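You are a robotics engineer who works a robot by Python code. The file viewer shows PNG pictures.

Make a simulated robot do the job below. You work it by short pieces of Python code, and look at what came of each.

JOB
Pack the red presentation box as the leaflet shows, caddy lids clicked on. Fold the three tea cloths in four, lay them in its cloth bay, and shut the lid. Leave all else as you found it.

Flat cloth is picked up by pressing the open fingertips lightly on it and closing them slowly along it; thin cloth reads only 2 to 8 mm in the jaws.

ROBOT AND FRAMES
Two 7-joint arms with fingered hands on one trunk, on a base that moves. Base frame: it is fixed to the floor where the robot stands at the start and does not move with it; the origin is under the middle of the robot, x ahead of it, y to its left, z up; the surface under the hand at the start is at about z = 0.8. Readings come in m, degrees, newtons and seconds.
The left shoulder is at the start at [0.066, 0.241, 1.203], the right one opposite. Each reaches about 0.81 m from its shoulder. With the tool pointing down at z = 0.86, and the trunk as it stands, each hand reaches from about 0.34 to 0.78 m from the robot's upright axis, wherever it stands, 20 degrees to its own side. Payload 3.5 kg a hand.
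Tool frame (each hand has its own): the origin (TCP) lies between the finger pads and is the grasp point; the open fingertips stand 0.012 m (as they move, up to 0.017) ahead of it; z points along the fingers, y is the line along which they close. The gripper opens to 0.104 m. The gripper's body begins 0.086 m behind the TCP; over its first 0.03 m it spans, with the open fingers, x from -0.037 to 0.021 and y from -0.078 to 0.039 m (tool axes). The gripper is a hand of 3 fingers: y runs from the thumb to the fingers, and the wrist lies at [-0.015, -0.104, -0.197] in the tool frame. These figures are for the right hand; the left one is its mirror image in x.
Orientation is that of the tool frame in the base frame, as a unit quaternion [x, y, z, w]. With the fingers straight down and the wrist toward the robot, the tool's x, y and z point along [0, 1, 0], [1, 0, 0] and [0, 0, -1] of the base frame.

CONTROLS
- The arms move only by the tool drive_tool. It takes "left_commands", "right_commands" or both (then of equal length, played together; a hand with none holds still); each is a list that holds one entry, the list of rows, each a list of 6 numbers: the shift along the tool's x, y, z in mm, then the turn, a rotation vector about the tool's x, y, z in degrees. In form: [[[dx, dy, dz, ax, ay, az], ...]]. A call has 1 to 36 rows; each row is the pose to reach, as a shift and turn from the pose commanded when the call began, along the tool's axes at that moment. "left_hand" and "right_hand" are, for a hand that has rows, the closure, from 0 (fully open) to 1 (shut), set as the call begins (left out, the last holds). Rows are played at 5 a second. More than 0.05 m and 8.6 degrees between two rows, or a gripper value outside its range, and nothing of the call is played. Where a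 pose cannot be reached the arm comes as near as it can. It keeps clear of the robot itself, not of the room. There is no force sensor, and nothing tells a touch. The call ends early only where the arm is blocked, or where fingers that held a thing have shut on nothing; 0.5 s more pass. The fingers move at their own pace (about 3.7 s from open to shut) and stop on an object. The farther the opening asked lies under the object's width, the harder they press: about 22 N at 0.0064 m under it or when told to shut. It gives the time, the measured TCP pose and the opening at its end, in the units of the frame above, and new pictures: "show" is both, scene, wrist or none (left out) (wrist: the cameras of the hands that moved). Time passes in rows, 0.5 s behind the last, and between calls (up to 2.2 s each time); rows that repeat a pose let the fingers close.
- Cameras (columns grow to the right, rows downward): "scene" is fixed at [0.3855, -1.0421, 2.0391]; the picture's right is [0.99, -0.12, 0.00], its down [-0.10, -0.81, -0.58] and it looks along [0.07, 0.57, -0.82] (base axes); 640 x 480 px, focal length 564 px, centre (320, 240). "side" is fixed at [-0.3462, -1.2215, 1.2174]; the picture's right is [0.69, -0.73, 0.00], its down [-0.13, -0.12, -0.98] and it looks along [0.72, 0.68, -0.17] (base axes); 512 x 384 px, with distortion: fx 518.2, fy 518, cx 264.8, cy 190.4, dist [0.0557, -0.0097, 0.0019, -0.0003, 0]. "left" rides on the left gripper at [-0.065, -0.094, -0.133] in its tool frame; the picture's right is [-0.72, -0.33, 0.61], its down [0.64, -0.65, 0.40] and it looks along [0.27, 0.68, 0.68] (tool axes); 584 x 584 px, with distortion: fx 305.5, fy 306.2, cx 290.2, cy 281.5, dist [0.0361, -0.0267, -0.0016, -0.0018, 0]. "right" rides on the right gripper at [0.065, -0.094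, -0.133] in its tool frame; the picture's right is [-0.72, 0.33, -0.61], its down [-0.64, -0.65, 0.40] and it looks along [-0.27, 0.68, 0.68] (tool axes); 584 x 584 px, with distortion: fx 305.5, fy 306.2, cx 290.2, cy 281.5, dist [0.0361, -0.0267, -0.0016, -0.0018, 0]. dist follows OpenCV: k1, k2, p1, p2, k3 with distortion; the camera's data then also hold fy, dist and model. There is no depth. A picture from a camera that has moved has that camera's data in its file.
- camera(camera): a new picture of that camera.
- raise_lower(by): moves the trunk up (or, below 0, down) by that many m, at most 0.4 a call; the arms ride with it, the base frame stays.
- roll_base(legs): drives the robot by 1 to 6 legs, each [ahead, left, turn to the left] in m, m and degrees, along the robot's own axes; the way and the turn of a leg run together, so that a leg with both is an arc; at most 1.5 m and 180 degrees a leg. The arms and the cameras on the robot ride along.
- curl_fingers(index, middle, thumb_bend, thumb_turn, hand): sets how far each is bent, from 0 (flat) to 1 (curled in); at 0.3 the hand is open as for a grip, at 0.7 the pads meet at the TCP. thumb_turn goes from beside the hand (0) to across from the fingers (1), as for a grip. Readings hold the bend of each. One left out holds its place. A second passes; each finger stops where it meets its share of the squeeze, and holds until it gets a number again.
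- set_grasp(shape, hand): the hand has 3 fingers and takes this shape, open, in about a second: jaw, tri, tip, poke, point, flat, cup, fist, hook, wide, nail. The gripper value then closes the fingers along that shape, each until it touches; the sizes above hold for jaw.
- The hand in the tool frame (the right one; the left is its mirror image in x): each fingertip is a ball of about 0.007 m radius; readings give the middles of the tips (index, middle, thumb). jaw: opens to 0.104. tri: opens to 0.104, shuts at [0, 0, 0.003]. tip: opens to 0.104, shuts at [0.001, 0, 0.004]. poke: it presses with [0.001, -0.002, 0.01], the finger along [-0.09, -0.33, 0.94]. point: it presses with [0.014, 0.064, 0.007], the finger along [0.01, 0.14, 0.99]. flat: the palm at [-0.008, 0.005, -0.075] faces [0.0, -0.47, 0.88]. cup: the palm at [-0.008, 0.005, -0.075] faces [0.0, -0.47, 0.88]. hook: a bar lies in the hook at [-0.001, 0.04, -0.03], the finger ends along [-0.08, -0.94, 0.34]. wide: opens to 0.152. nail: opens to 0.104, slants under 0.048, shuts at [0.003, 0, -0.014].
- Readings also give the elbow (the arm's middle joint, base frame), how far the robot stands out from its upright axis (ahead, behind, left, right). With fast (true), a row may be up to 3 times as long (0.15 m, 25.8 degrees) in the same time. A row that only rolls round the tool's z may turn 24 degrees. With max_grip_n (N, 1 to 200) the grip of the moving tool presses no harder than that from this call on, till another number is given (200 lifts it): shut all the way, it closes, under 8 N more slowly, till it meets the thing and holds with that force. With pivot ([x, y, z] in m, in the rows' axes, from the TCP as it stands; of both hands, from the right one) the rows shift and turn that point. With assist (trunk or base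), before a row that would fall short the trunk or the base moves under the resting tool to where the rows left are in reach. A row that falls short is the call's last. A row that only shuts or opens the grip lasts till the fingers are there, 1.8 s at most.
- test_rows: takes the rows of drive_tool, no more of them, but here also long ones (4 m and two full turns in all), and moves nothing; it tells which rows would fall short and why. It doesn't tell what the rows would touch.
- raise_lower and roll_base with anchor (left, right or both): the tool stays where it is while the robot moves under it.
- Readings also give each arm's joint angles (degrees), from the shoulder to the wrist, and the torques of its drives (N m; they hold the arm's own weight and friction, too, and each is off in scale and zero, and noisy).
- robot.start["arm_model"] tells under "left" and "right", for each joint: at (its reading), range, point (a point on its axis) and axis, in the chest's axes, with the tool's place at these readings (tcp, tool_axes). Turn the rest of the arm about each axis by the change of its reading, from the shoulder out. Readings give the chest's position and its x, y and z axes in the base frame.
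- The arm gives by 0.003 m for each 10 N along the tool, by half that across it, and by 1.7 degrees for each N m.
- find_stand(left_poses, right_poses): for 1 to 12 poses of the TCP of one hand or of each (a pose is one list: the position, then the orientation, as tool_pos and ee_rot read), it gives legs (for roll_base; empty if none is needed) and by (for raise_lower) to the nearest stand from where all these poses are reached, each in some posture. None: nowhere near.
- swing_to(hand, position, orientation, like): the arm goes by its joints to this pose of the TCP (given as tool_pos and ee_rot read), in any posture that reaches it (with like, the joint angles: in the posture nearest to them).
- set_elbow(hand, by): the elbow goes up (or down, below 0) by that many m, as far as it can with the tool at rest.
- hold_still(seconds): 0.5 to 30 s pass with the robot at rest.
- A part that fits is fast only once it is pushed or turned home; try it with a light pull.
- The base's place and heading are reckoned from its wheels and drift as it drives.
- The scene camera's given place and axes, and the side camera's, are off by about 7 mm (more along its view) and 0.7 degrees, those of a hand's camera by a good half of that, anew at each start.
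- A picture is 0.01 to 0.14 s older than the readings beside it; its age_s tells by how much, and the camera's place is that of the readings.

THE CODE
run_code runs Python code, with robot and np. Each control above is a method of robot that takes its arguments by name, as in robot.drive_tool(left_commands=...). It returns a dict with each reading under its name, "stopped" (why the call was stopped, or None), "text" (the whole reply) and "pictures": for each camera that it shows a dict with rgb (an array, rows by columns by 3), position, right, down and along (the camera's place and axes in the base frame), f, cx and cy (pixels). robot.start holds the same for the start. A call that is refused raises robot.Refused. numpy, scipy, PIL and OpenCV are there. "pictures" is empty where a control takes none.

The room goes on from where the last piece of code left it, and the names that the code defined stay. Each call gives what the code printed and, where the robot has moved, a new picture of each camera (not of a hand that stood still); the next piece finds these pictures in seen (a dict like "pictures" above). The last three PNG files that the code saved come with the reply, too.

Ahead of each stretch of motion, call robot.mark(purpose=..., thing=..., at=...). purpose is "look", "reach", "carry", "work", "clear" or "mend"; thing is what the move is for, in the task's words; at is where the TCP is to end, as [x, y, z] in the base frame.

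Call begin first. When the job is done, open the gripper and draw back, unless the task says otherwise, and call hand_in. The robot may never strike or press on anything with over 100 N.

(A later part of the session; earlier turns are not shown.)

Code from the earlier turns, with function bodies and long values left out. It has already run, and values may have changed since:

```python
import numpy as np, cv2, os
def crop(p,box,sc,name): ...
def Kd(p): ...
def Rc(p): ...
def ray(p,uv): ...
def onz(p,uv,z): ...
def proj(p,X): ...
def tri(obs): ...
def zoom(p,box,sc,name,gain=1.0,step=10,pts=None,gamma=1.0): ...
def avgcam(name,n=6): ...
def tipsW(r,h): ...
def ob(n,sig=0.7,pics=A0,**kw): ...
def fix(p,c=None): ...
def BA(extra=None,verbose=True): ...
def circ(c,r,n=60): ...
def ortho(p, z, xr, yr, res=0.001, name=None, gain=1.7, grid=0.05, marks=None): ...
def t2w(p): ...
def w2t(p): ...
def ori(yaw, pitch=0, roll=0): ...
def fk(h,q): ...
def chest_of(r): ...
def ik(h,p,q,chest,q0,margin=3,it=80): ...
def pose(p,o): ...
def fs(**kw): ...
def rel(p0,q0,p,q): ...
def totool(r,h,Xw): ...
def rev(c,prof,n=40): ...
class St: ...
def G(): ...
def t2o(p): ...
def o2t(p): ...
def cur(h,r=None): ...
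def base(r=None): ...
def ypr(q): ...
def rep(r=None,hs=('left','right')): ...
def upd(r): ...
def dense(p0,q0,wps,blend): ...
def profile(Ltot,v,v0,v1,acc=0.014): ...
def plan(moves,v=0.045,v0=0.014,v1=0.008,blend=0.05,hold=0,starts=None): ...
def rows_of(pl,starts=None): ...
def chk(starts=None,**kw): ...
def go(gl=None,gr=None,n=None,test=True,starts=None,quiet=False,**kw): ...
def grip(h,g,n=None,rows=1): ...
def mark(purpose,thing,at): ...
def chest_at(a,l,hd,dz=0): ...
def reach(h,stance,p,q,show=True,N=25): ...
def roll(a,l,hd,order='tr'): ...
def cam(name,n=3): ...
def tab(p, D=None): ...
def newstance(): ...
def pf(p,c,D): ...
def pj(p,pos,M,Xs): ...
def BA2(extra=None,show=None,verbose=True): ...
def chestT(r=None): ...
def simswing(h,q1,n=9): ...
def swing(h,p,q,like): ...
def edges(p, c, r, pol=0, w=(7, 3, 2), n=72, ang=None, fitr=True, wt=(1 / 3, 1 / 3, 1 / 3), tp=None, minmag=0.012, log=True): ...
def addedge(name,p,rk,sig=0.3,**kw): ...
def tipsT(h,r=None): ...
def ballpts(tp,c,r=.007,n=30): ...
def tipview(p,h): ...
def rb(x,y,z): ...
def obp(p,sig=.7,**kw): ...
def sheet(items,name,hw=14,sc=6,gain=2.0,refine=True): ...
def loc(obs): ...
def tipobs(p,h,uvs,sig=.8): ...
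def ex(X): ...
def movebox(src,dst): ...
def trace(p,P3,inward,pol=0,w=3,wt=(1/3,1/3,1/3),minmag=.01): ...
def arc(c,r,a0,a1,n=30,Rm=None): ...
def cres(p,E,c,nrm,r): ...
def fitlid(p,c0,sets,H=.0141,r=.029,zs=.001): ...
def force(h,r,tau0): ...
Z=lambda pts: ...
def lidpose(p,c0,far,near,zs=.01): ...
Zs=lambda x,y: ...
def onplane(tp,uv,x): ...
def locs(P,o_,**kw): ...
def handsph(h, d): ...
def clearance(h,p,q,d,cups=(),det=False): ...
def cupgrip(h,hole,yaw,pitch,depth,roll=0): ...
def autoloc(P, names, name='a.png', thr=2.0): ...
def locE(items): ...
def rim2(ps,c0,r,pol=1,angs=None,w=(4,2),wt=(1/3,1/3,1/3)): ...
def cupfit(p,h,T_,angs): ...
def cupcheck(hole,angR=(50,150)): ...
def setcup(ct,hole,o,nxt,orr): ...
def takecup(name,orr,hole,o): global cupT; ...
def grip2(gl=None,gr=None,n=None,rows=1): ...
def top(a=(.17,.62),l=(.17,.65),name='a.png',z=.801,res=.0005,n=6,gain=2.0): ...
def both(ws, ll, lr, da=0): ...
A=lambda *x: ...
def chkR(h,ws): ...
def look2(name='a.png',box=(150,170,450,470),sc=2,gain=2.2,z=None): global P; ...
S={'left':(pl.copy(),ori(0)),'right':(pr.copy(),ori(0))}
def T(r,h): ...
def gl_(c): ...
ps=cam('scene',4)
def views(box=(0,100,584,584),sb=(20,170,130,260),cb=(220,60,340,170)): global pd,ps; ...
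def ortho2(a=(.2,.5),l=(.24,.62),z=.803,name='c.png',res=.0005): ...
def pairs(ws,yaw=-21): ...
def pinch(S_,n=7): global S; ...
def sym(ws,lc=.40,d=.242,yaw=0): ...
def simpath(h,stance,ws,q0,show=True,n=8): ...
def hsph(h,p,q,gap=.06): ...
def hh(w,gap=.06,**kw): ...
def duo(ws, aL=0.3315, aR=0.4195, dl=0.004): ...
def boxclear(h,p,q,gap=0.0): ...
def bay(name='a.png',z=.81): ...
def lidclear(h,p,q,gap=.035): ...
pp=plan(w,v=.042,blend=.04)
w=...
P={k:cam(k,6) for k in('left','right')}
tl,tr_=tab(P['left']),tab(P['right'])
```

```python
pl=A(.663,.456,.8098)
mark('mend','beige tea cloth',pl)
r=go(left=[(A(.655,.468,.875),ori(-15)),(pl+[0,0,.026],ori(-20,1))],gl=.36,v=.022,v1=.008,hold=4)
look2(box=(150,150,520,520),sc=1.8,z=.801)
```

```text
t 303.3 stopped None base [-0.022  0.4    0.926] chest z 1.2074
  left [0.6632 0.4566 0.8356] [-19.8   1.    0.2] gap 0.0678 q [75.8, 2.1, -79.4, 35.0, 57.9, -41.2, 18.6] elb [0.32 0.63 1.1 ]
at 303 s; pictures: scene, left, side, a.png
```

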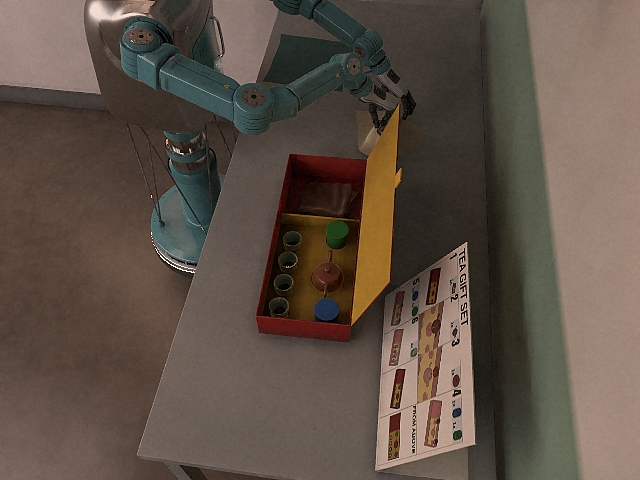

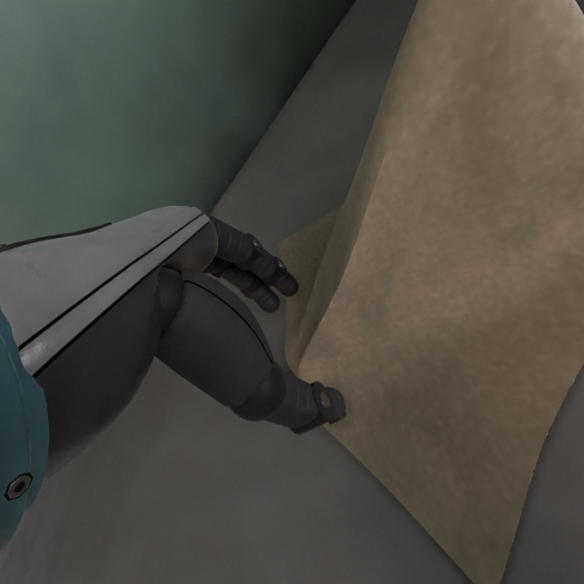

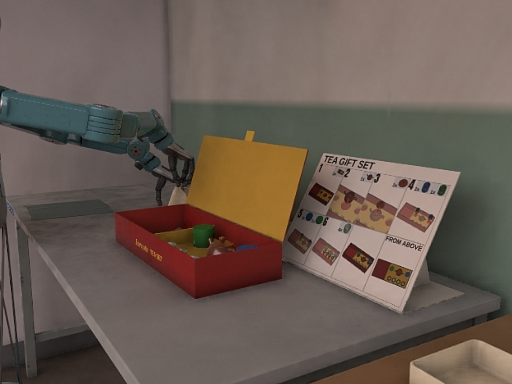

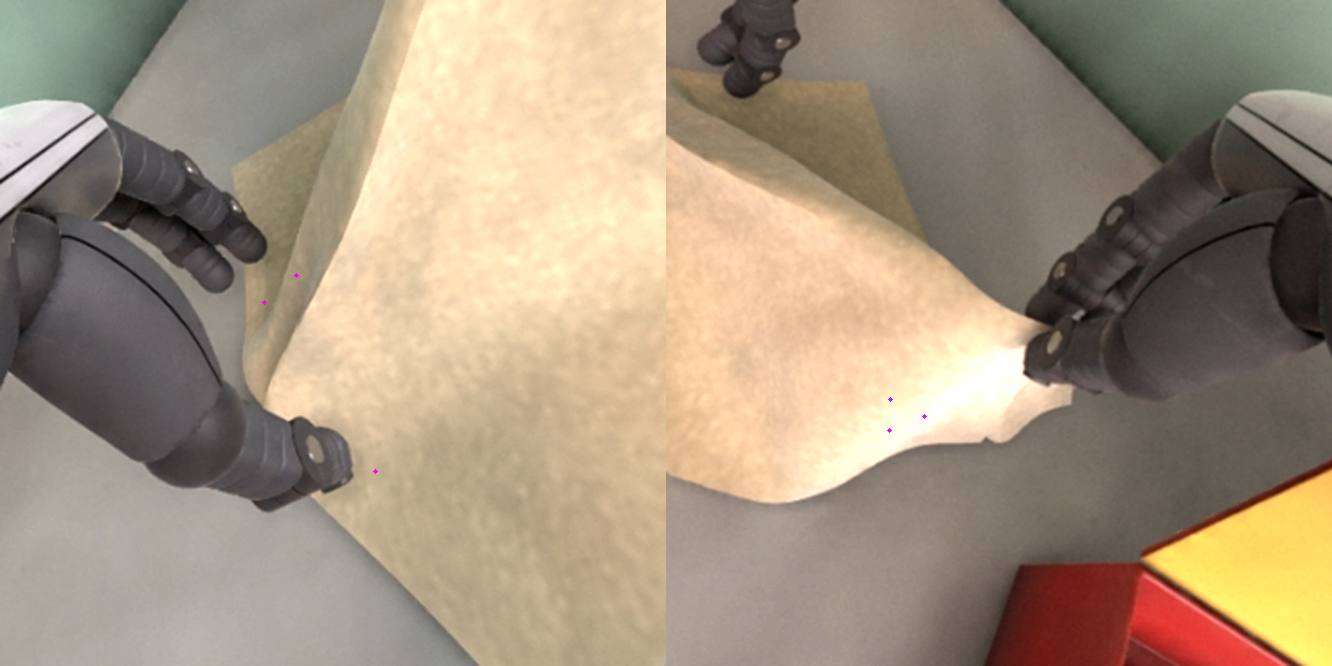

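```python
r=pinch(dict(left=(A(.6635,.455,.8098),ori(-20,1))))
look2(box=(150,150,520,520),sc=1.8)
```

```text
t 304.4 stopped None base [-0.022  0.4    0.926] chest z 1.2075
  left [0.6635 0.4542 0.8123] [-20.2   1.   -0.1] gap 0.0678 q [74.1, -3.2, -77.1, 23.6, 61.5, -36.7, 10.0] elb [0.32 0.6  1.09]
left [0.8086, 0.8092, 0.809] [-1.1  1.1  4.1]
t 307.8 stopped None base [-0.022  0.4    0.926] chest z 1.2074
  left [0.6641 0.4538 0.813 ] [-20.2   1.1  -0.1] gap 0.0 q [74.1, -3.2, -77.1, 23.6, 61.4, -36.7, 10.1] elb [0.32 0.6  1.09]
  tips [[-0.0054, 0.0023, 0.0044], [0.0106, 0.0008, 0.0039], [0.0, -0.0122, 0.0038]] [0.71, 0.71, 0.69, 1.0]
at 308 s; pictures: scene, left, side, a.png
```

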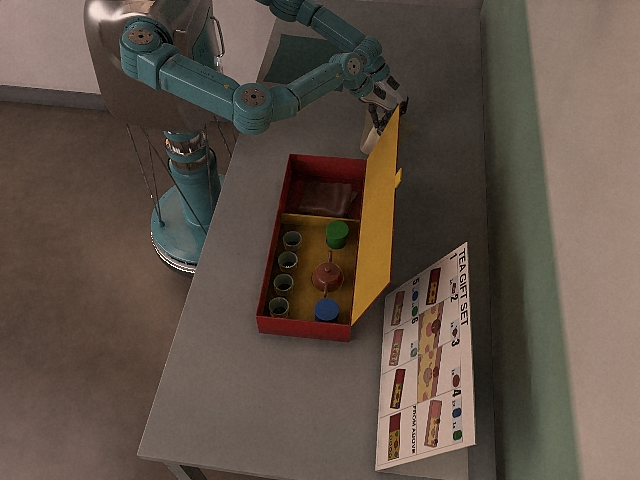

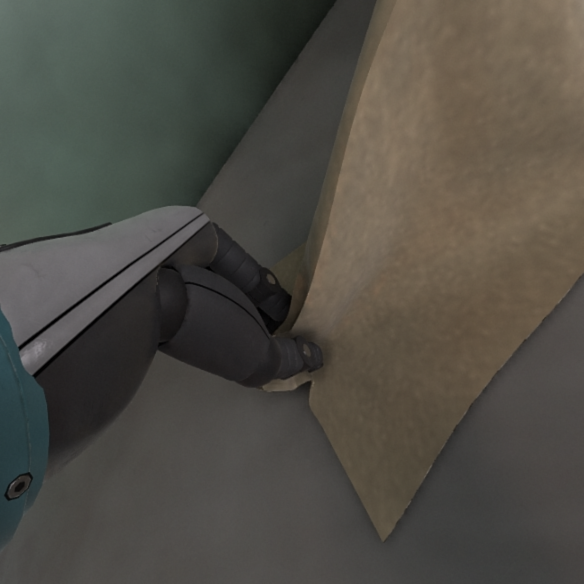

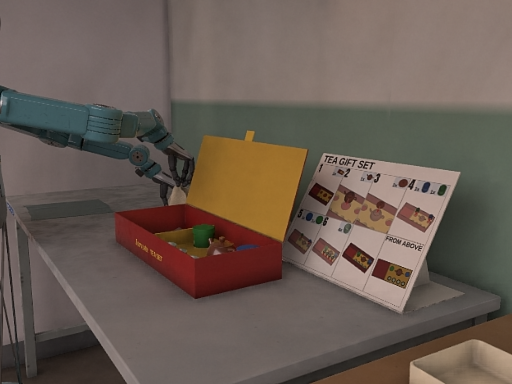

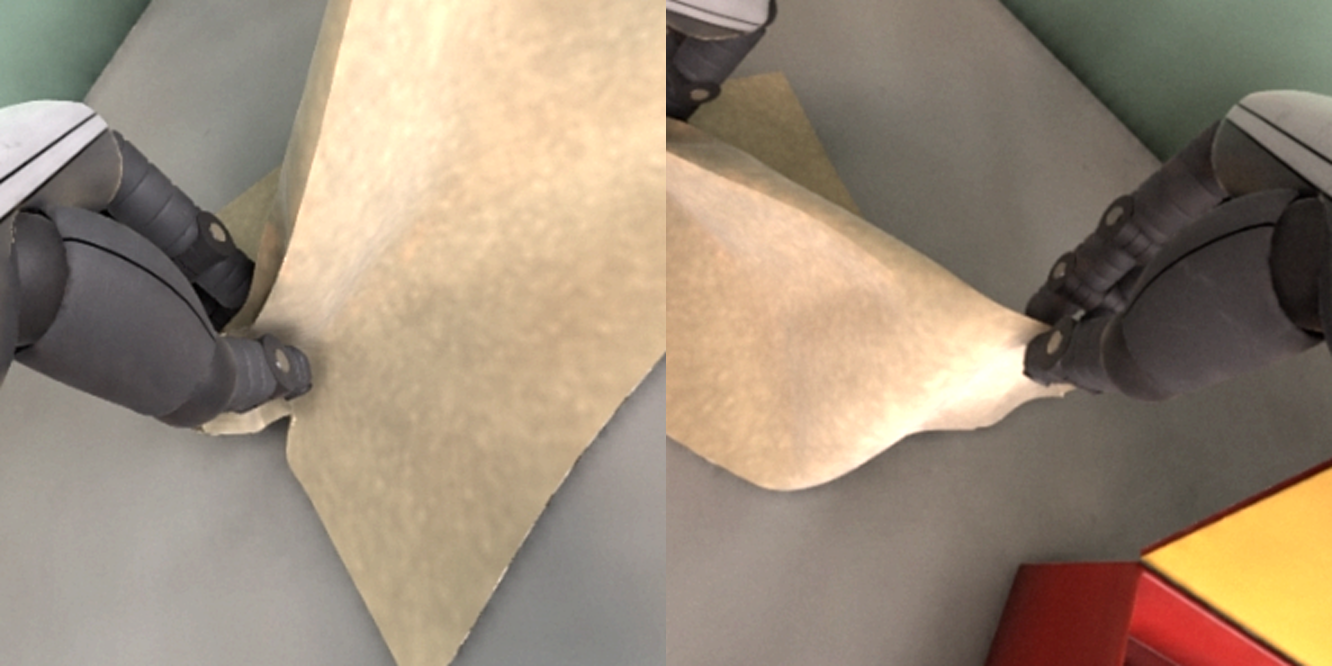

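```python
mark('work','beige tea cloth',(.39,.39,.826))
r=go(left=[(A(.657,.472,.865),ori(-13)),(A(.638,.494,.915),ori(-4)),(A(.63,.498,.934),ori(0))],starts={'left':S['left']},v=.026,v0=.007,v1=.01,blend=.03)
views(box=(0,100,584,584),sb=(110,130,230,250),cb=(310,60,440,180))
```

```text
t 310.2 stopped None base [-0.022  0.4    0.926] chest z 1.2059
  left [0.6305 0.4983 0.9339] [-0.  -0.2 -0.3] gap 0.0 q [83.1, 18.0, -79.9, 70.4, 45.8, -67.8, 56.1] elb [0.33 0.71 1.14]
at 311 s; pictures: scene, left, side, a.png, b.png
```

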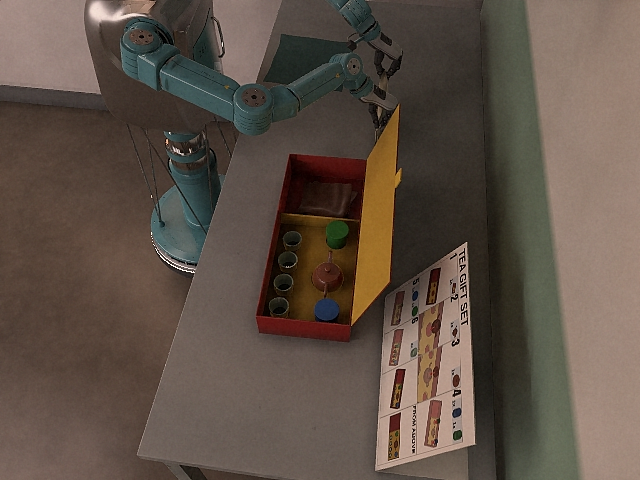

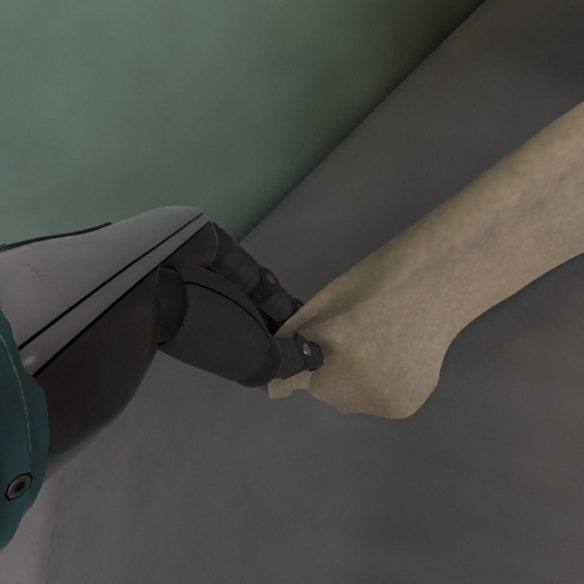

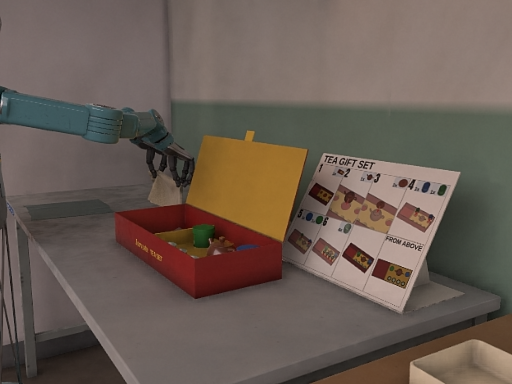

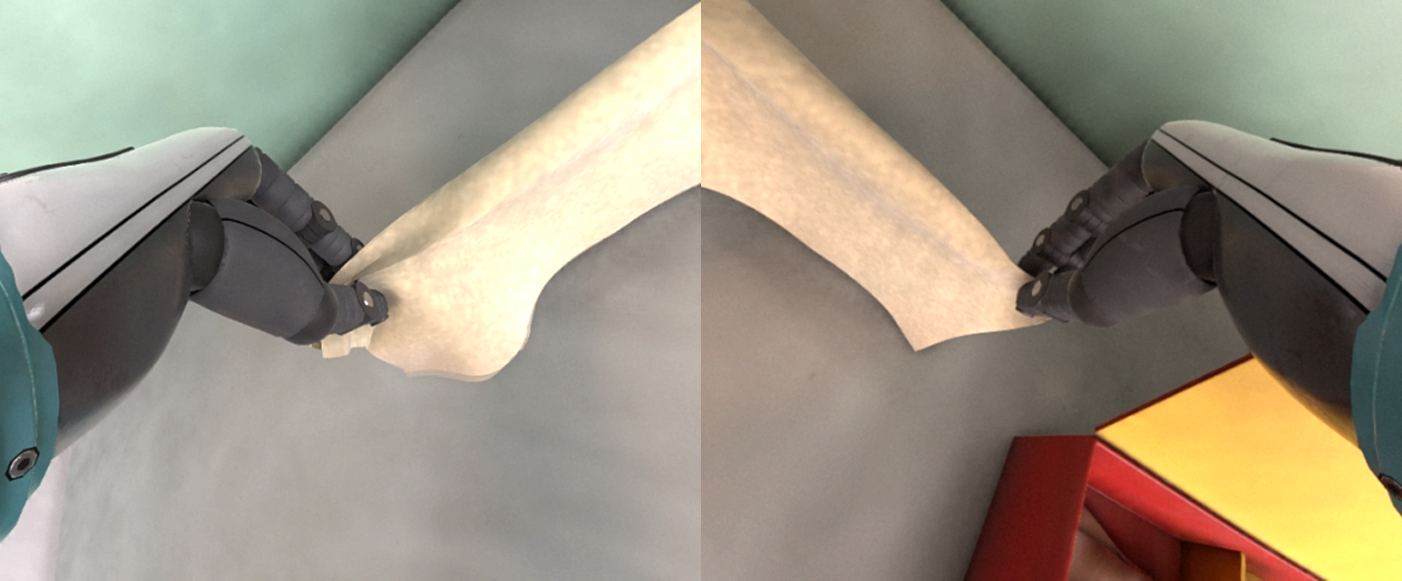

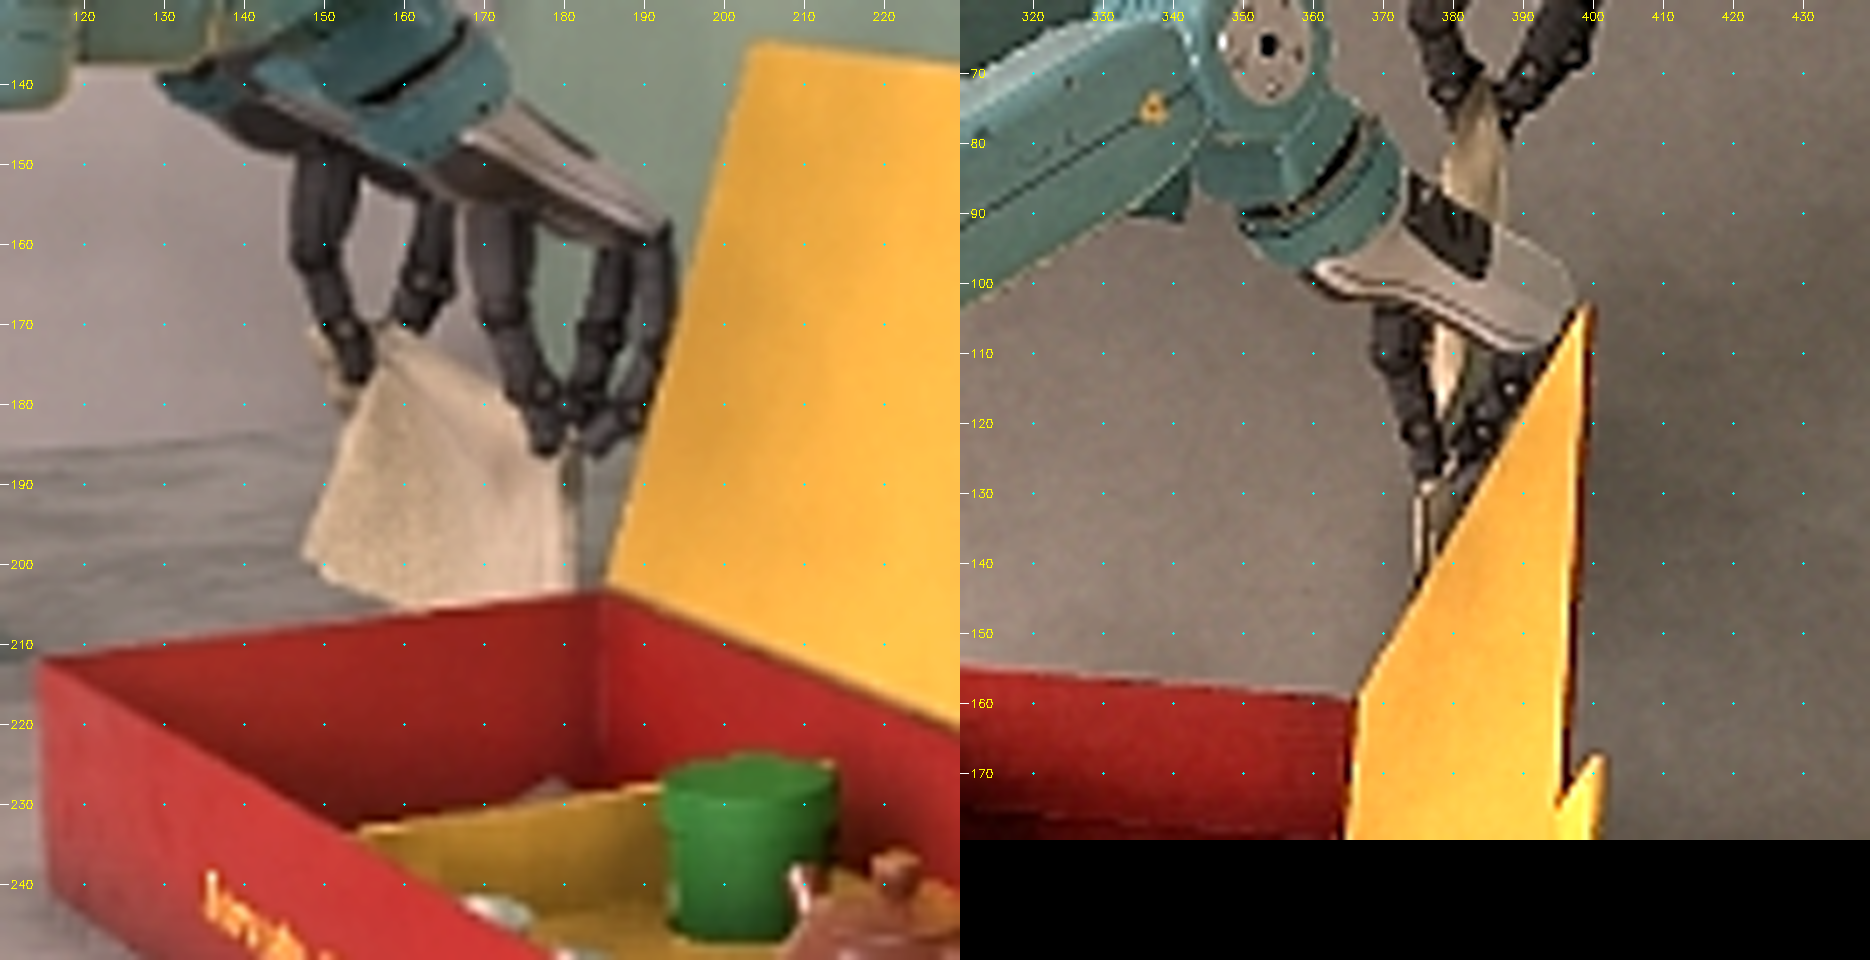

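```python
w=dict(left=[(A(.58,.498,.902),ori(-2)),(A(.495,.497,.858),ori(-5)),(A(.408,.497,.830),ori(-6))],right=[(A(.57,.281,.905),ori(-2)),(A(.475,.280,.86),ori(-5)),(A(.385,.280,.830),ori(-6))])
chk(**w)
r=go(**w,v=.028,v0=.012,v1=.008,blend=.04)
views(box=(0,100,584,584),sb=(50,160,170,260),cb=(260,60,390,180)); ortho2(a=(.33,.56),l=(.22,.57))
```

```text
rows 9 every row is in reach
left fingertips at the last pose, as now bent (base frame): [[0.51, 0.385, 0.826], [0.515, 0.403, 0.826], [0.5, 0.396, 0.826]]
right fingertips at the last pose, as now bent (base frame): [[0.444, 0.193, 0.826], [0.439, 0.174, 0.825], [0.429, 0.19, 0.826]]
t 314.0 stopped None base [-0.022  0.4    0.926] chest z 1.2067
  left [0.4079 0.4973 0.8298] [-6.1  0.   0. ] gap 0.0 q [64.4, 35.8, -91.2, 120.1, 19.8, -80.2, 83.4] elb [0.26 0.8  1.06]
  right [0.3849 0.2799 0.8297] [-6.1  0.1 -0.3] gap 0.0 q [64.6, 38.0, -94.8, 126.1, 17.8, -91.3, 98.4] elb [ 0.26 -0.    1.06]
at 314 s; pictures: scene, right, left, side, a.png, b.png, c.png
```

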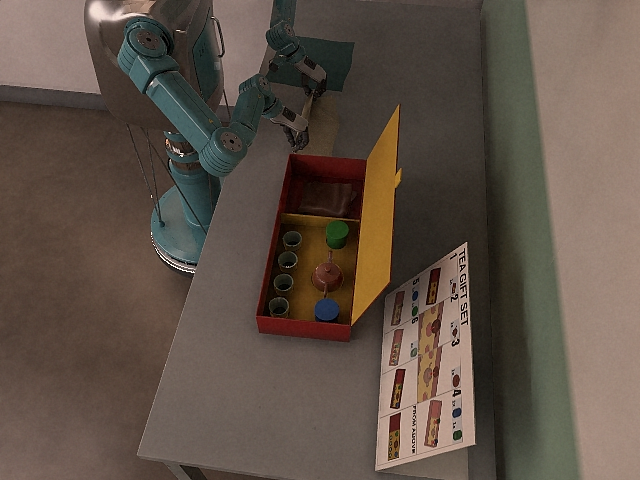

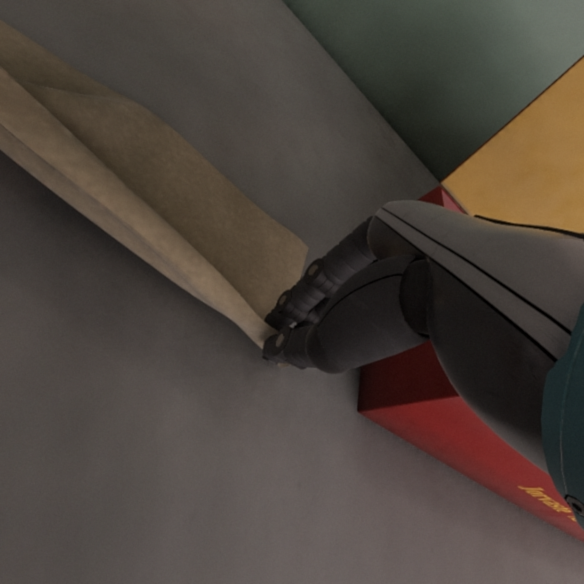

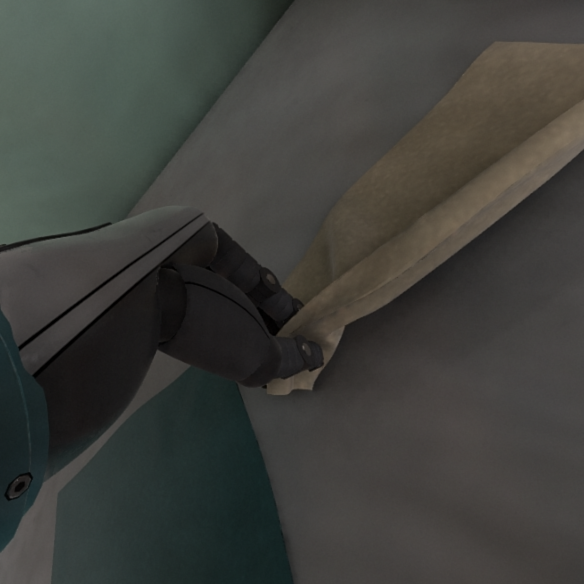

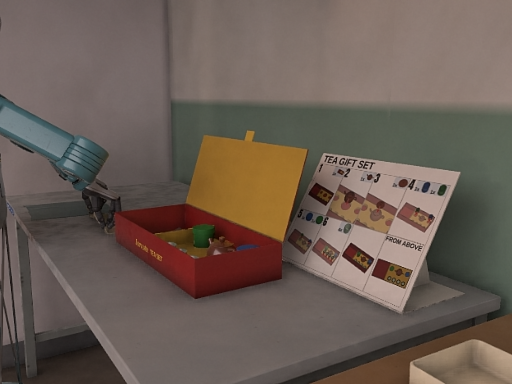

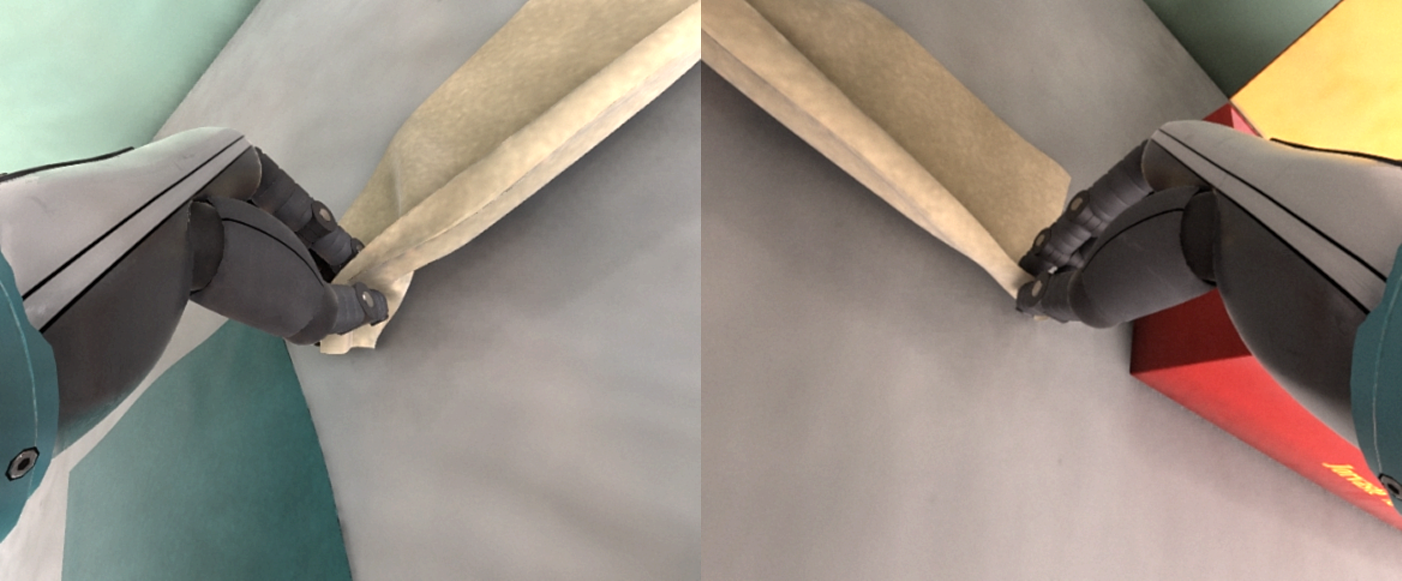

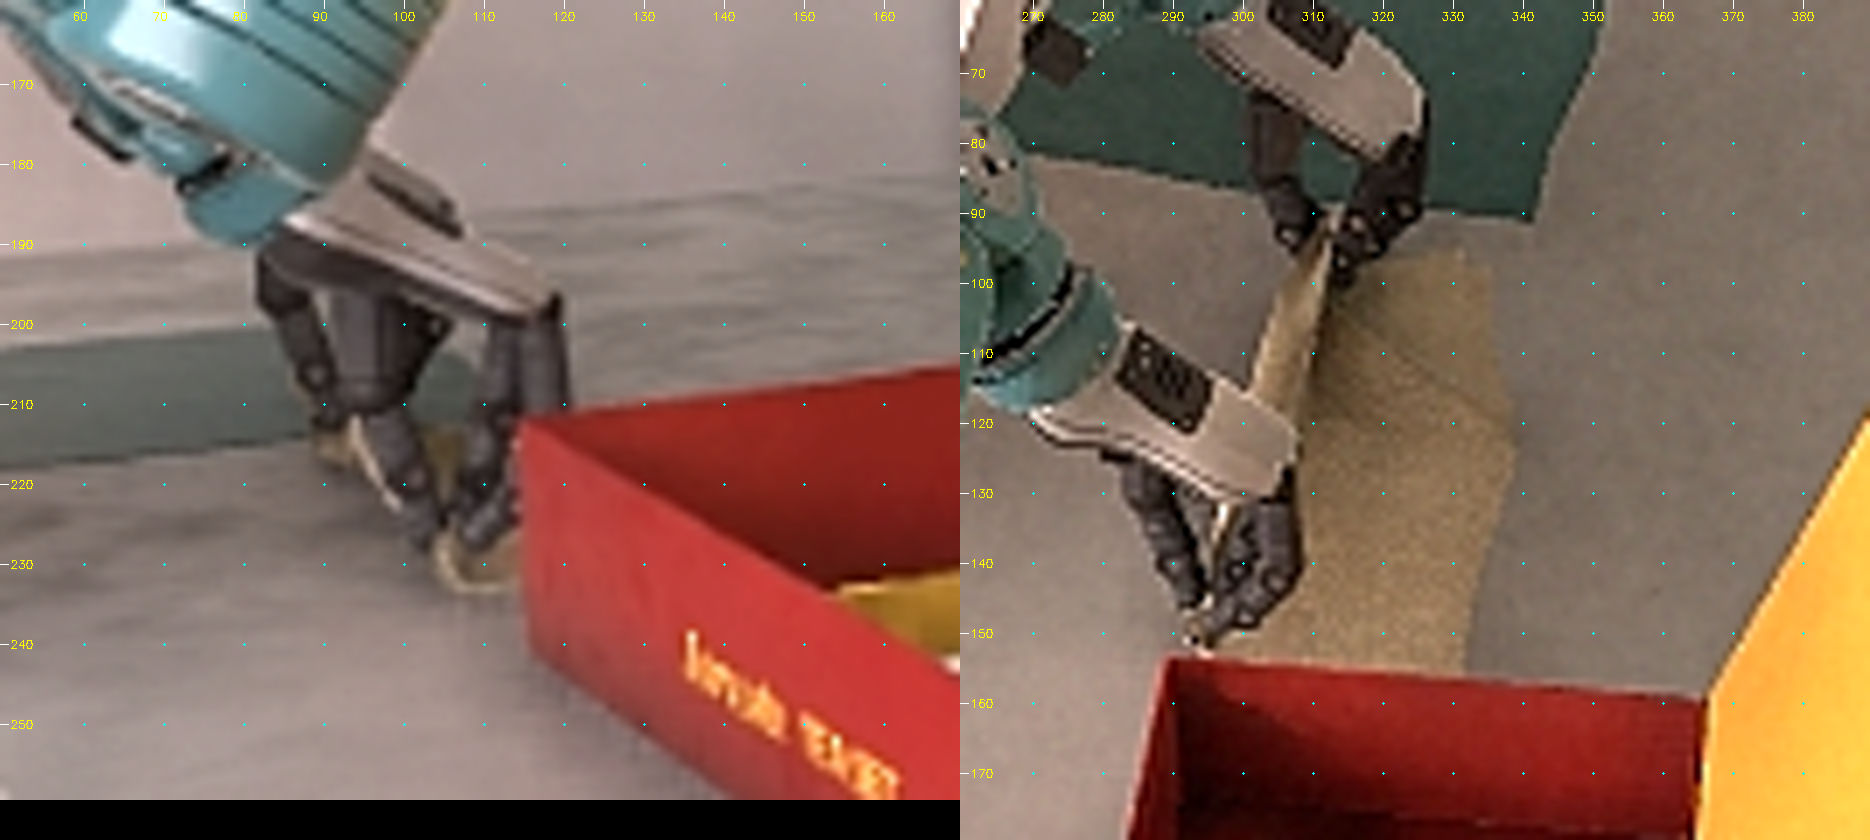

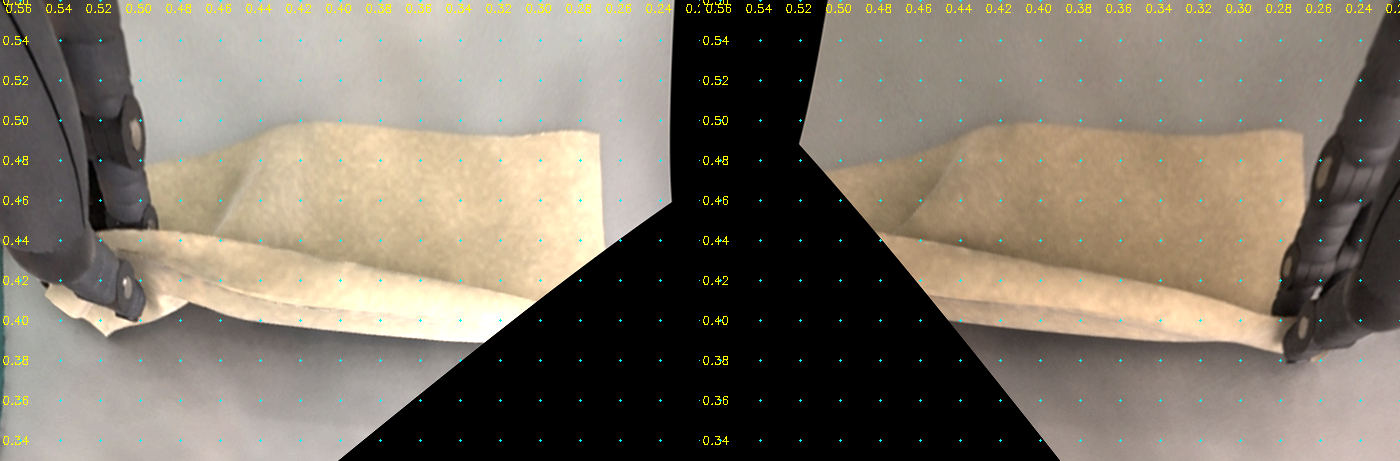

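```python
w=dict(left=[(A(.402,.497,.826),ori(-6,16))],right=[(A(.381,.280,.826),ori(-6,14))])
w2=dict(left=[(A(.384,.497,.836),ori(-6,14)),(A(.378,.50,.875),ori(-15,6)),(A(.385,.50,.90),ori(-35,0))],right=[(A(.372,.280,.838),ori(-5,12)),(A(.375,.282,.875),ori(8,5)),(A(.42,.29,.90),ori(35,0))])
chk(**w); chk(left=w['left']+w2['left'],right=w['right']+w2['right'])
r=go(**w,v=.025,v0=.012,v1=.008)
mark('clear','beige tea cloth',(.40,.395,.90))
r=grip2(.70,.70)
r=go(**w2,v=.03,v0=.008,v1=.012,blend=.02,gl=.42,gr=.42)
views(box=(0,100,584,584),sb=(50,160,170,260),cb=(260,60,390,180)); ortho2(a=(.32,.55),l=(.22,.57))
```

```text
rows 5 every row is in reach
left fingertips at the last pose, as now bent (base frame): [[0.506, 0.386, 0.822], [0.51, 0.404, 0.822], [0.496, 0.397, 0.819]]
right fingertips at the last pose, as now bent (base frame): [[0.441, 0.194, 0.823], [0.437, 0.175, 0.822], [0.426, 0.19, 0.82]]
rows 11 every row is in reach
left fingertips at the last pose, as now bent (base frame): [[0.485, 0.394, 0.896], [0.498, 0.408, 0.896], [0.482, 0.409, 0.896]]
right fingertips at the last pose, as now bent (base frame): [[0.475, 0.196, 0.896], [0.483, 0.179, 0.895], [0.465, 0.184, 0.896]]
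t 315.7 stopped None base [-0.022  0.4    0.926] chest z 1.207
  left [0.4023 0.4972 0.8256] [-6.1 15.9  0. ] gap 0.0 q [58.0, 37.1, -97.6, 124.2, -7.3, -82.1, 92.2] elb [0.23 0.8  1.04]
  right [0.3809 0.2806 0.8254] [-6.2 13.9  0.6] gap 0.0 q [60.8, 36.6, -103.2, 128.2, -4.2, -96.7, 105.3] elb [0.25 0.01 1.04]
t 316.9 stopped None base [-0.022  0.4    0.926] chest z 1.207
  left [0.4023 0.497  0.8261] [-6.1 15.9  0. ] gap 0.0315 q [58.0, 37.1, -97.6, 124.3, -7.2, -82.2, 92.2] elb [0.24 0.8  1.04]
  right [0.381  0.2805 0.8255] [-6.2 13.9  0.6] gap 0.03 q [60.8, 36.6, -103.2, 128.2, -4.1, -96.7, 105.3] elb [0.25 0.01 1.04]
  tips [[-0.0063, 0.0226, 0.0038], [0.0108, 0.023, 0.0037], [0.0003, -0.0241, 0.0028]] [0.58, 0.58, 0.58, 1.0]
  tips [[0.0059, 0.022, 0.0044], [-0.0107, 0.0223, 0.0041], [0.0003, -0.0238, 0.0029]] [0.58, 0.58, 0.58, 1.0]
t 319.5 stopped None base [-0.022  0.4    0.926] chest z 1.2063
  left [0.385  0.5002 0.8994] [-35.    0.4  -0. ] gap 0.058 q [77.3, 47.2, -92.4, 130.6, 37.8, -62.9, 57.2] elb [0.25 0.85 1.12]
  right [0.4207 0.2901 0.9004] [35.2  0.2 -0.3] gap 0.0586 q [85.4, 48.7, -99.1, 125.0, 42.1, -55.7, 56.2] elb [ 0.26 -0.05  1.15]
at 320 s; pictures: scene, right, left, side, a.png, b.png, c.png
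```

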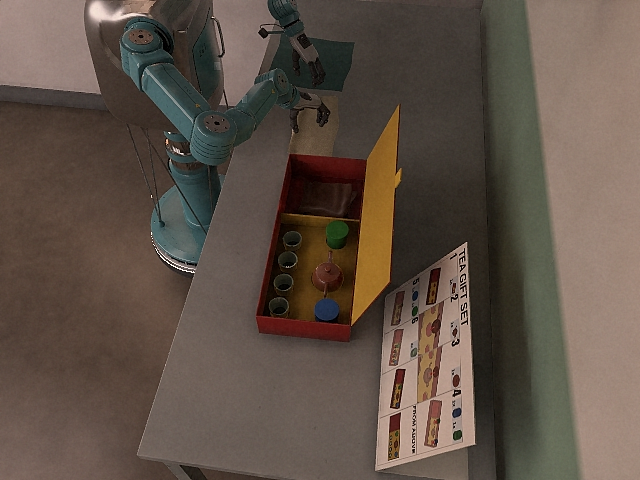

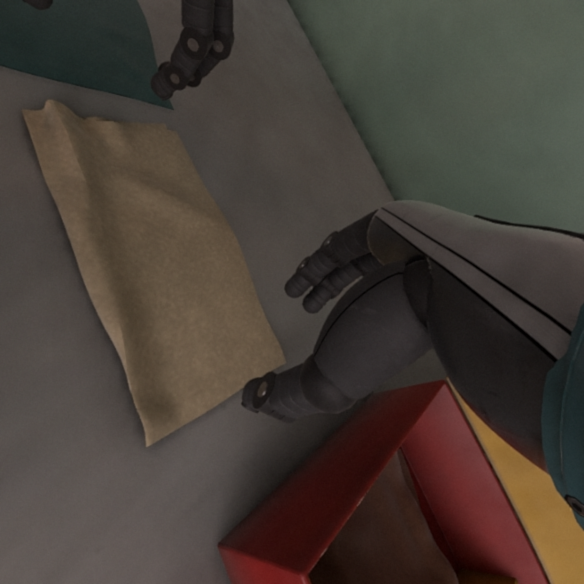

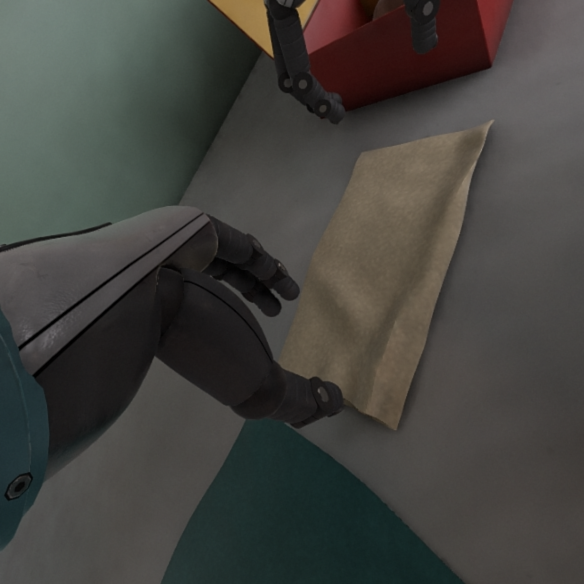

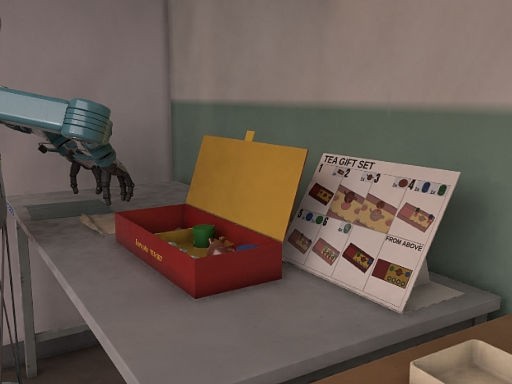

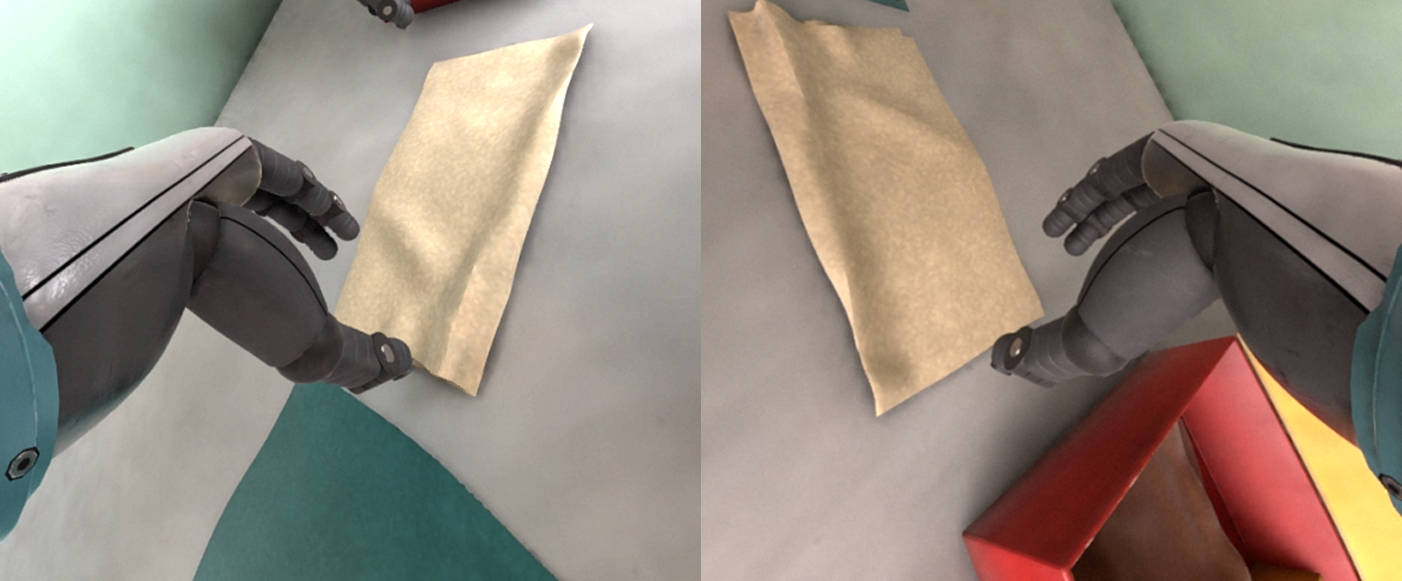

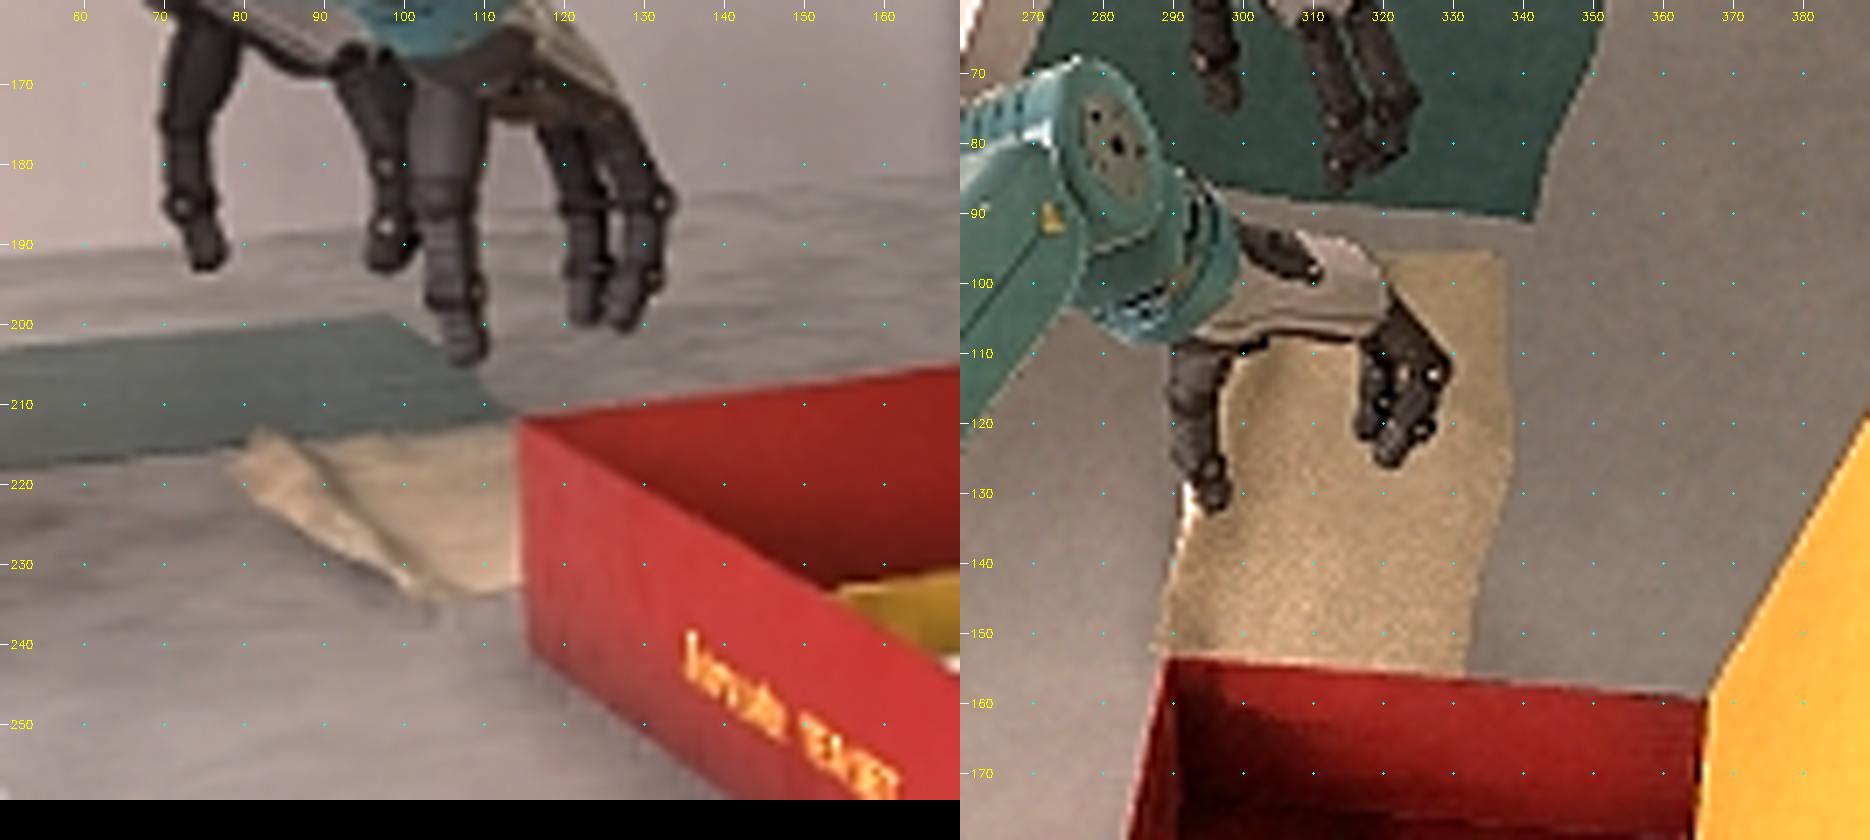

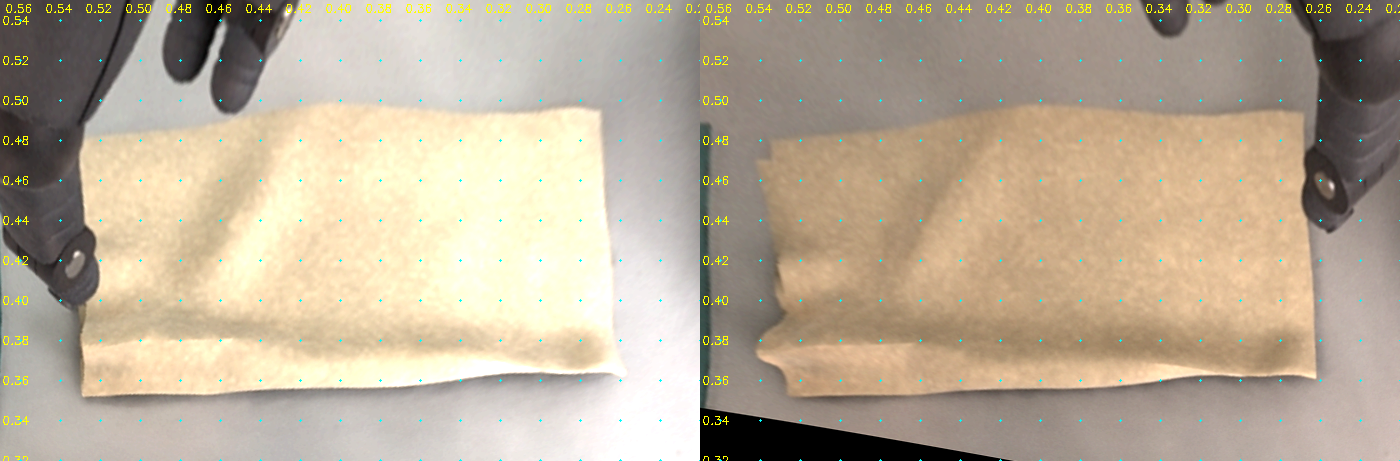

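```python
mark('reach','beige tea cloth',(.417,.399,.812))
w=dict(left=[(A(.376,.42,.885),ori(-76)),(A(.376,.395,.862),ori(-90)),(A(.376,.395,.836),ori(-90))],
       right=[(A(.462,.36,.885),ori(76)),(A(.459,.402,.862),ori(90)),(A(.458,.402,.836),ori(90))])
print(hh(w,v=.04,blend=.03)); chk(**w,v=.04,blend=.03)
r=go(**w,v=.04,blend=.03,v1=.01,gl=.40,gr=.40)
look2(box=(60,100,584,584),sc=1.3,z=.804); ortho2(a=(.33,.53),l=(.24,.56),z=.804)
```

```text
[0.11  0.091 0.069 0.047 0.031 0.028 0.032 0.027 0.025 0.024 0.024 0.023]
rows 12 every row is in reach
left fingertips at the last pose, as now bent (base frame): [[0.442, 0.266, 0.832], [0.458, 0.262, 0.832], [0.465, 0.337, 0.833]]
right fingertips at the last pose, as now bent (base frame): [[0.54, 0.325, 0.831], [0.557, 0.321, 0.831], [0.528, 0.251, 0.833]]
t 322.4 stopped None base [-0.022  0.4    0.926] chest z 1.2067
  left [0.3752 0.3947 0.8357] [-89.7  -0.1  -0. ] gap 0.0615 q [82.3, 25.9, -104.2, 100.9, 83.3, -36.9, -17.9] elb [0.31 0.75 1.12]
  right [0.4571 0.4019 0.835 ] [90.  0.  0.] gap 0.0619 q [82.1, 22.2, -100.4, 81.0, 102.8, -41.0, -41.3] elb [0.33 0.08 1.12]
at 322 s; pictures: scene, right, left, side, a.png, c.png
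```

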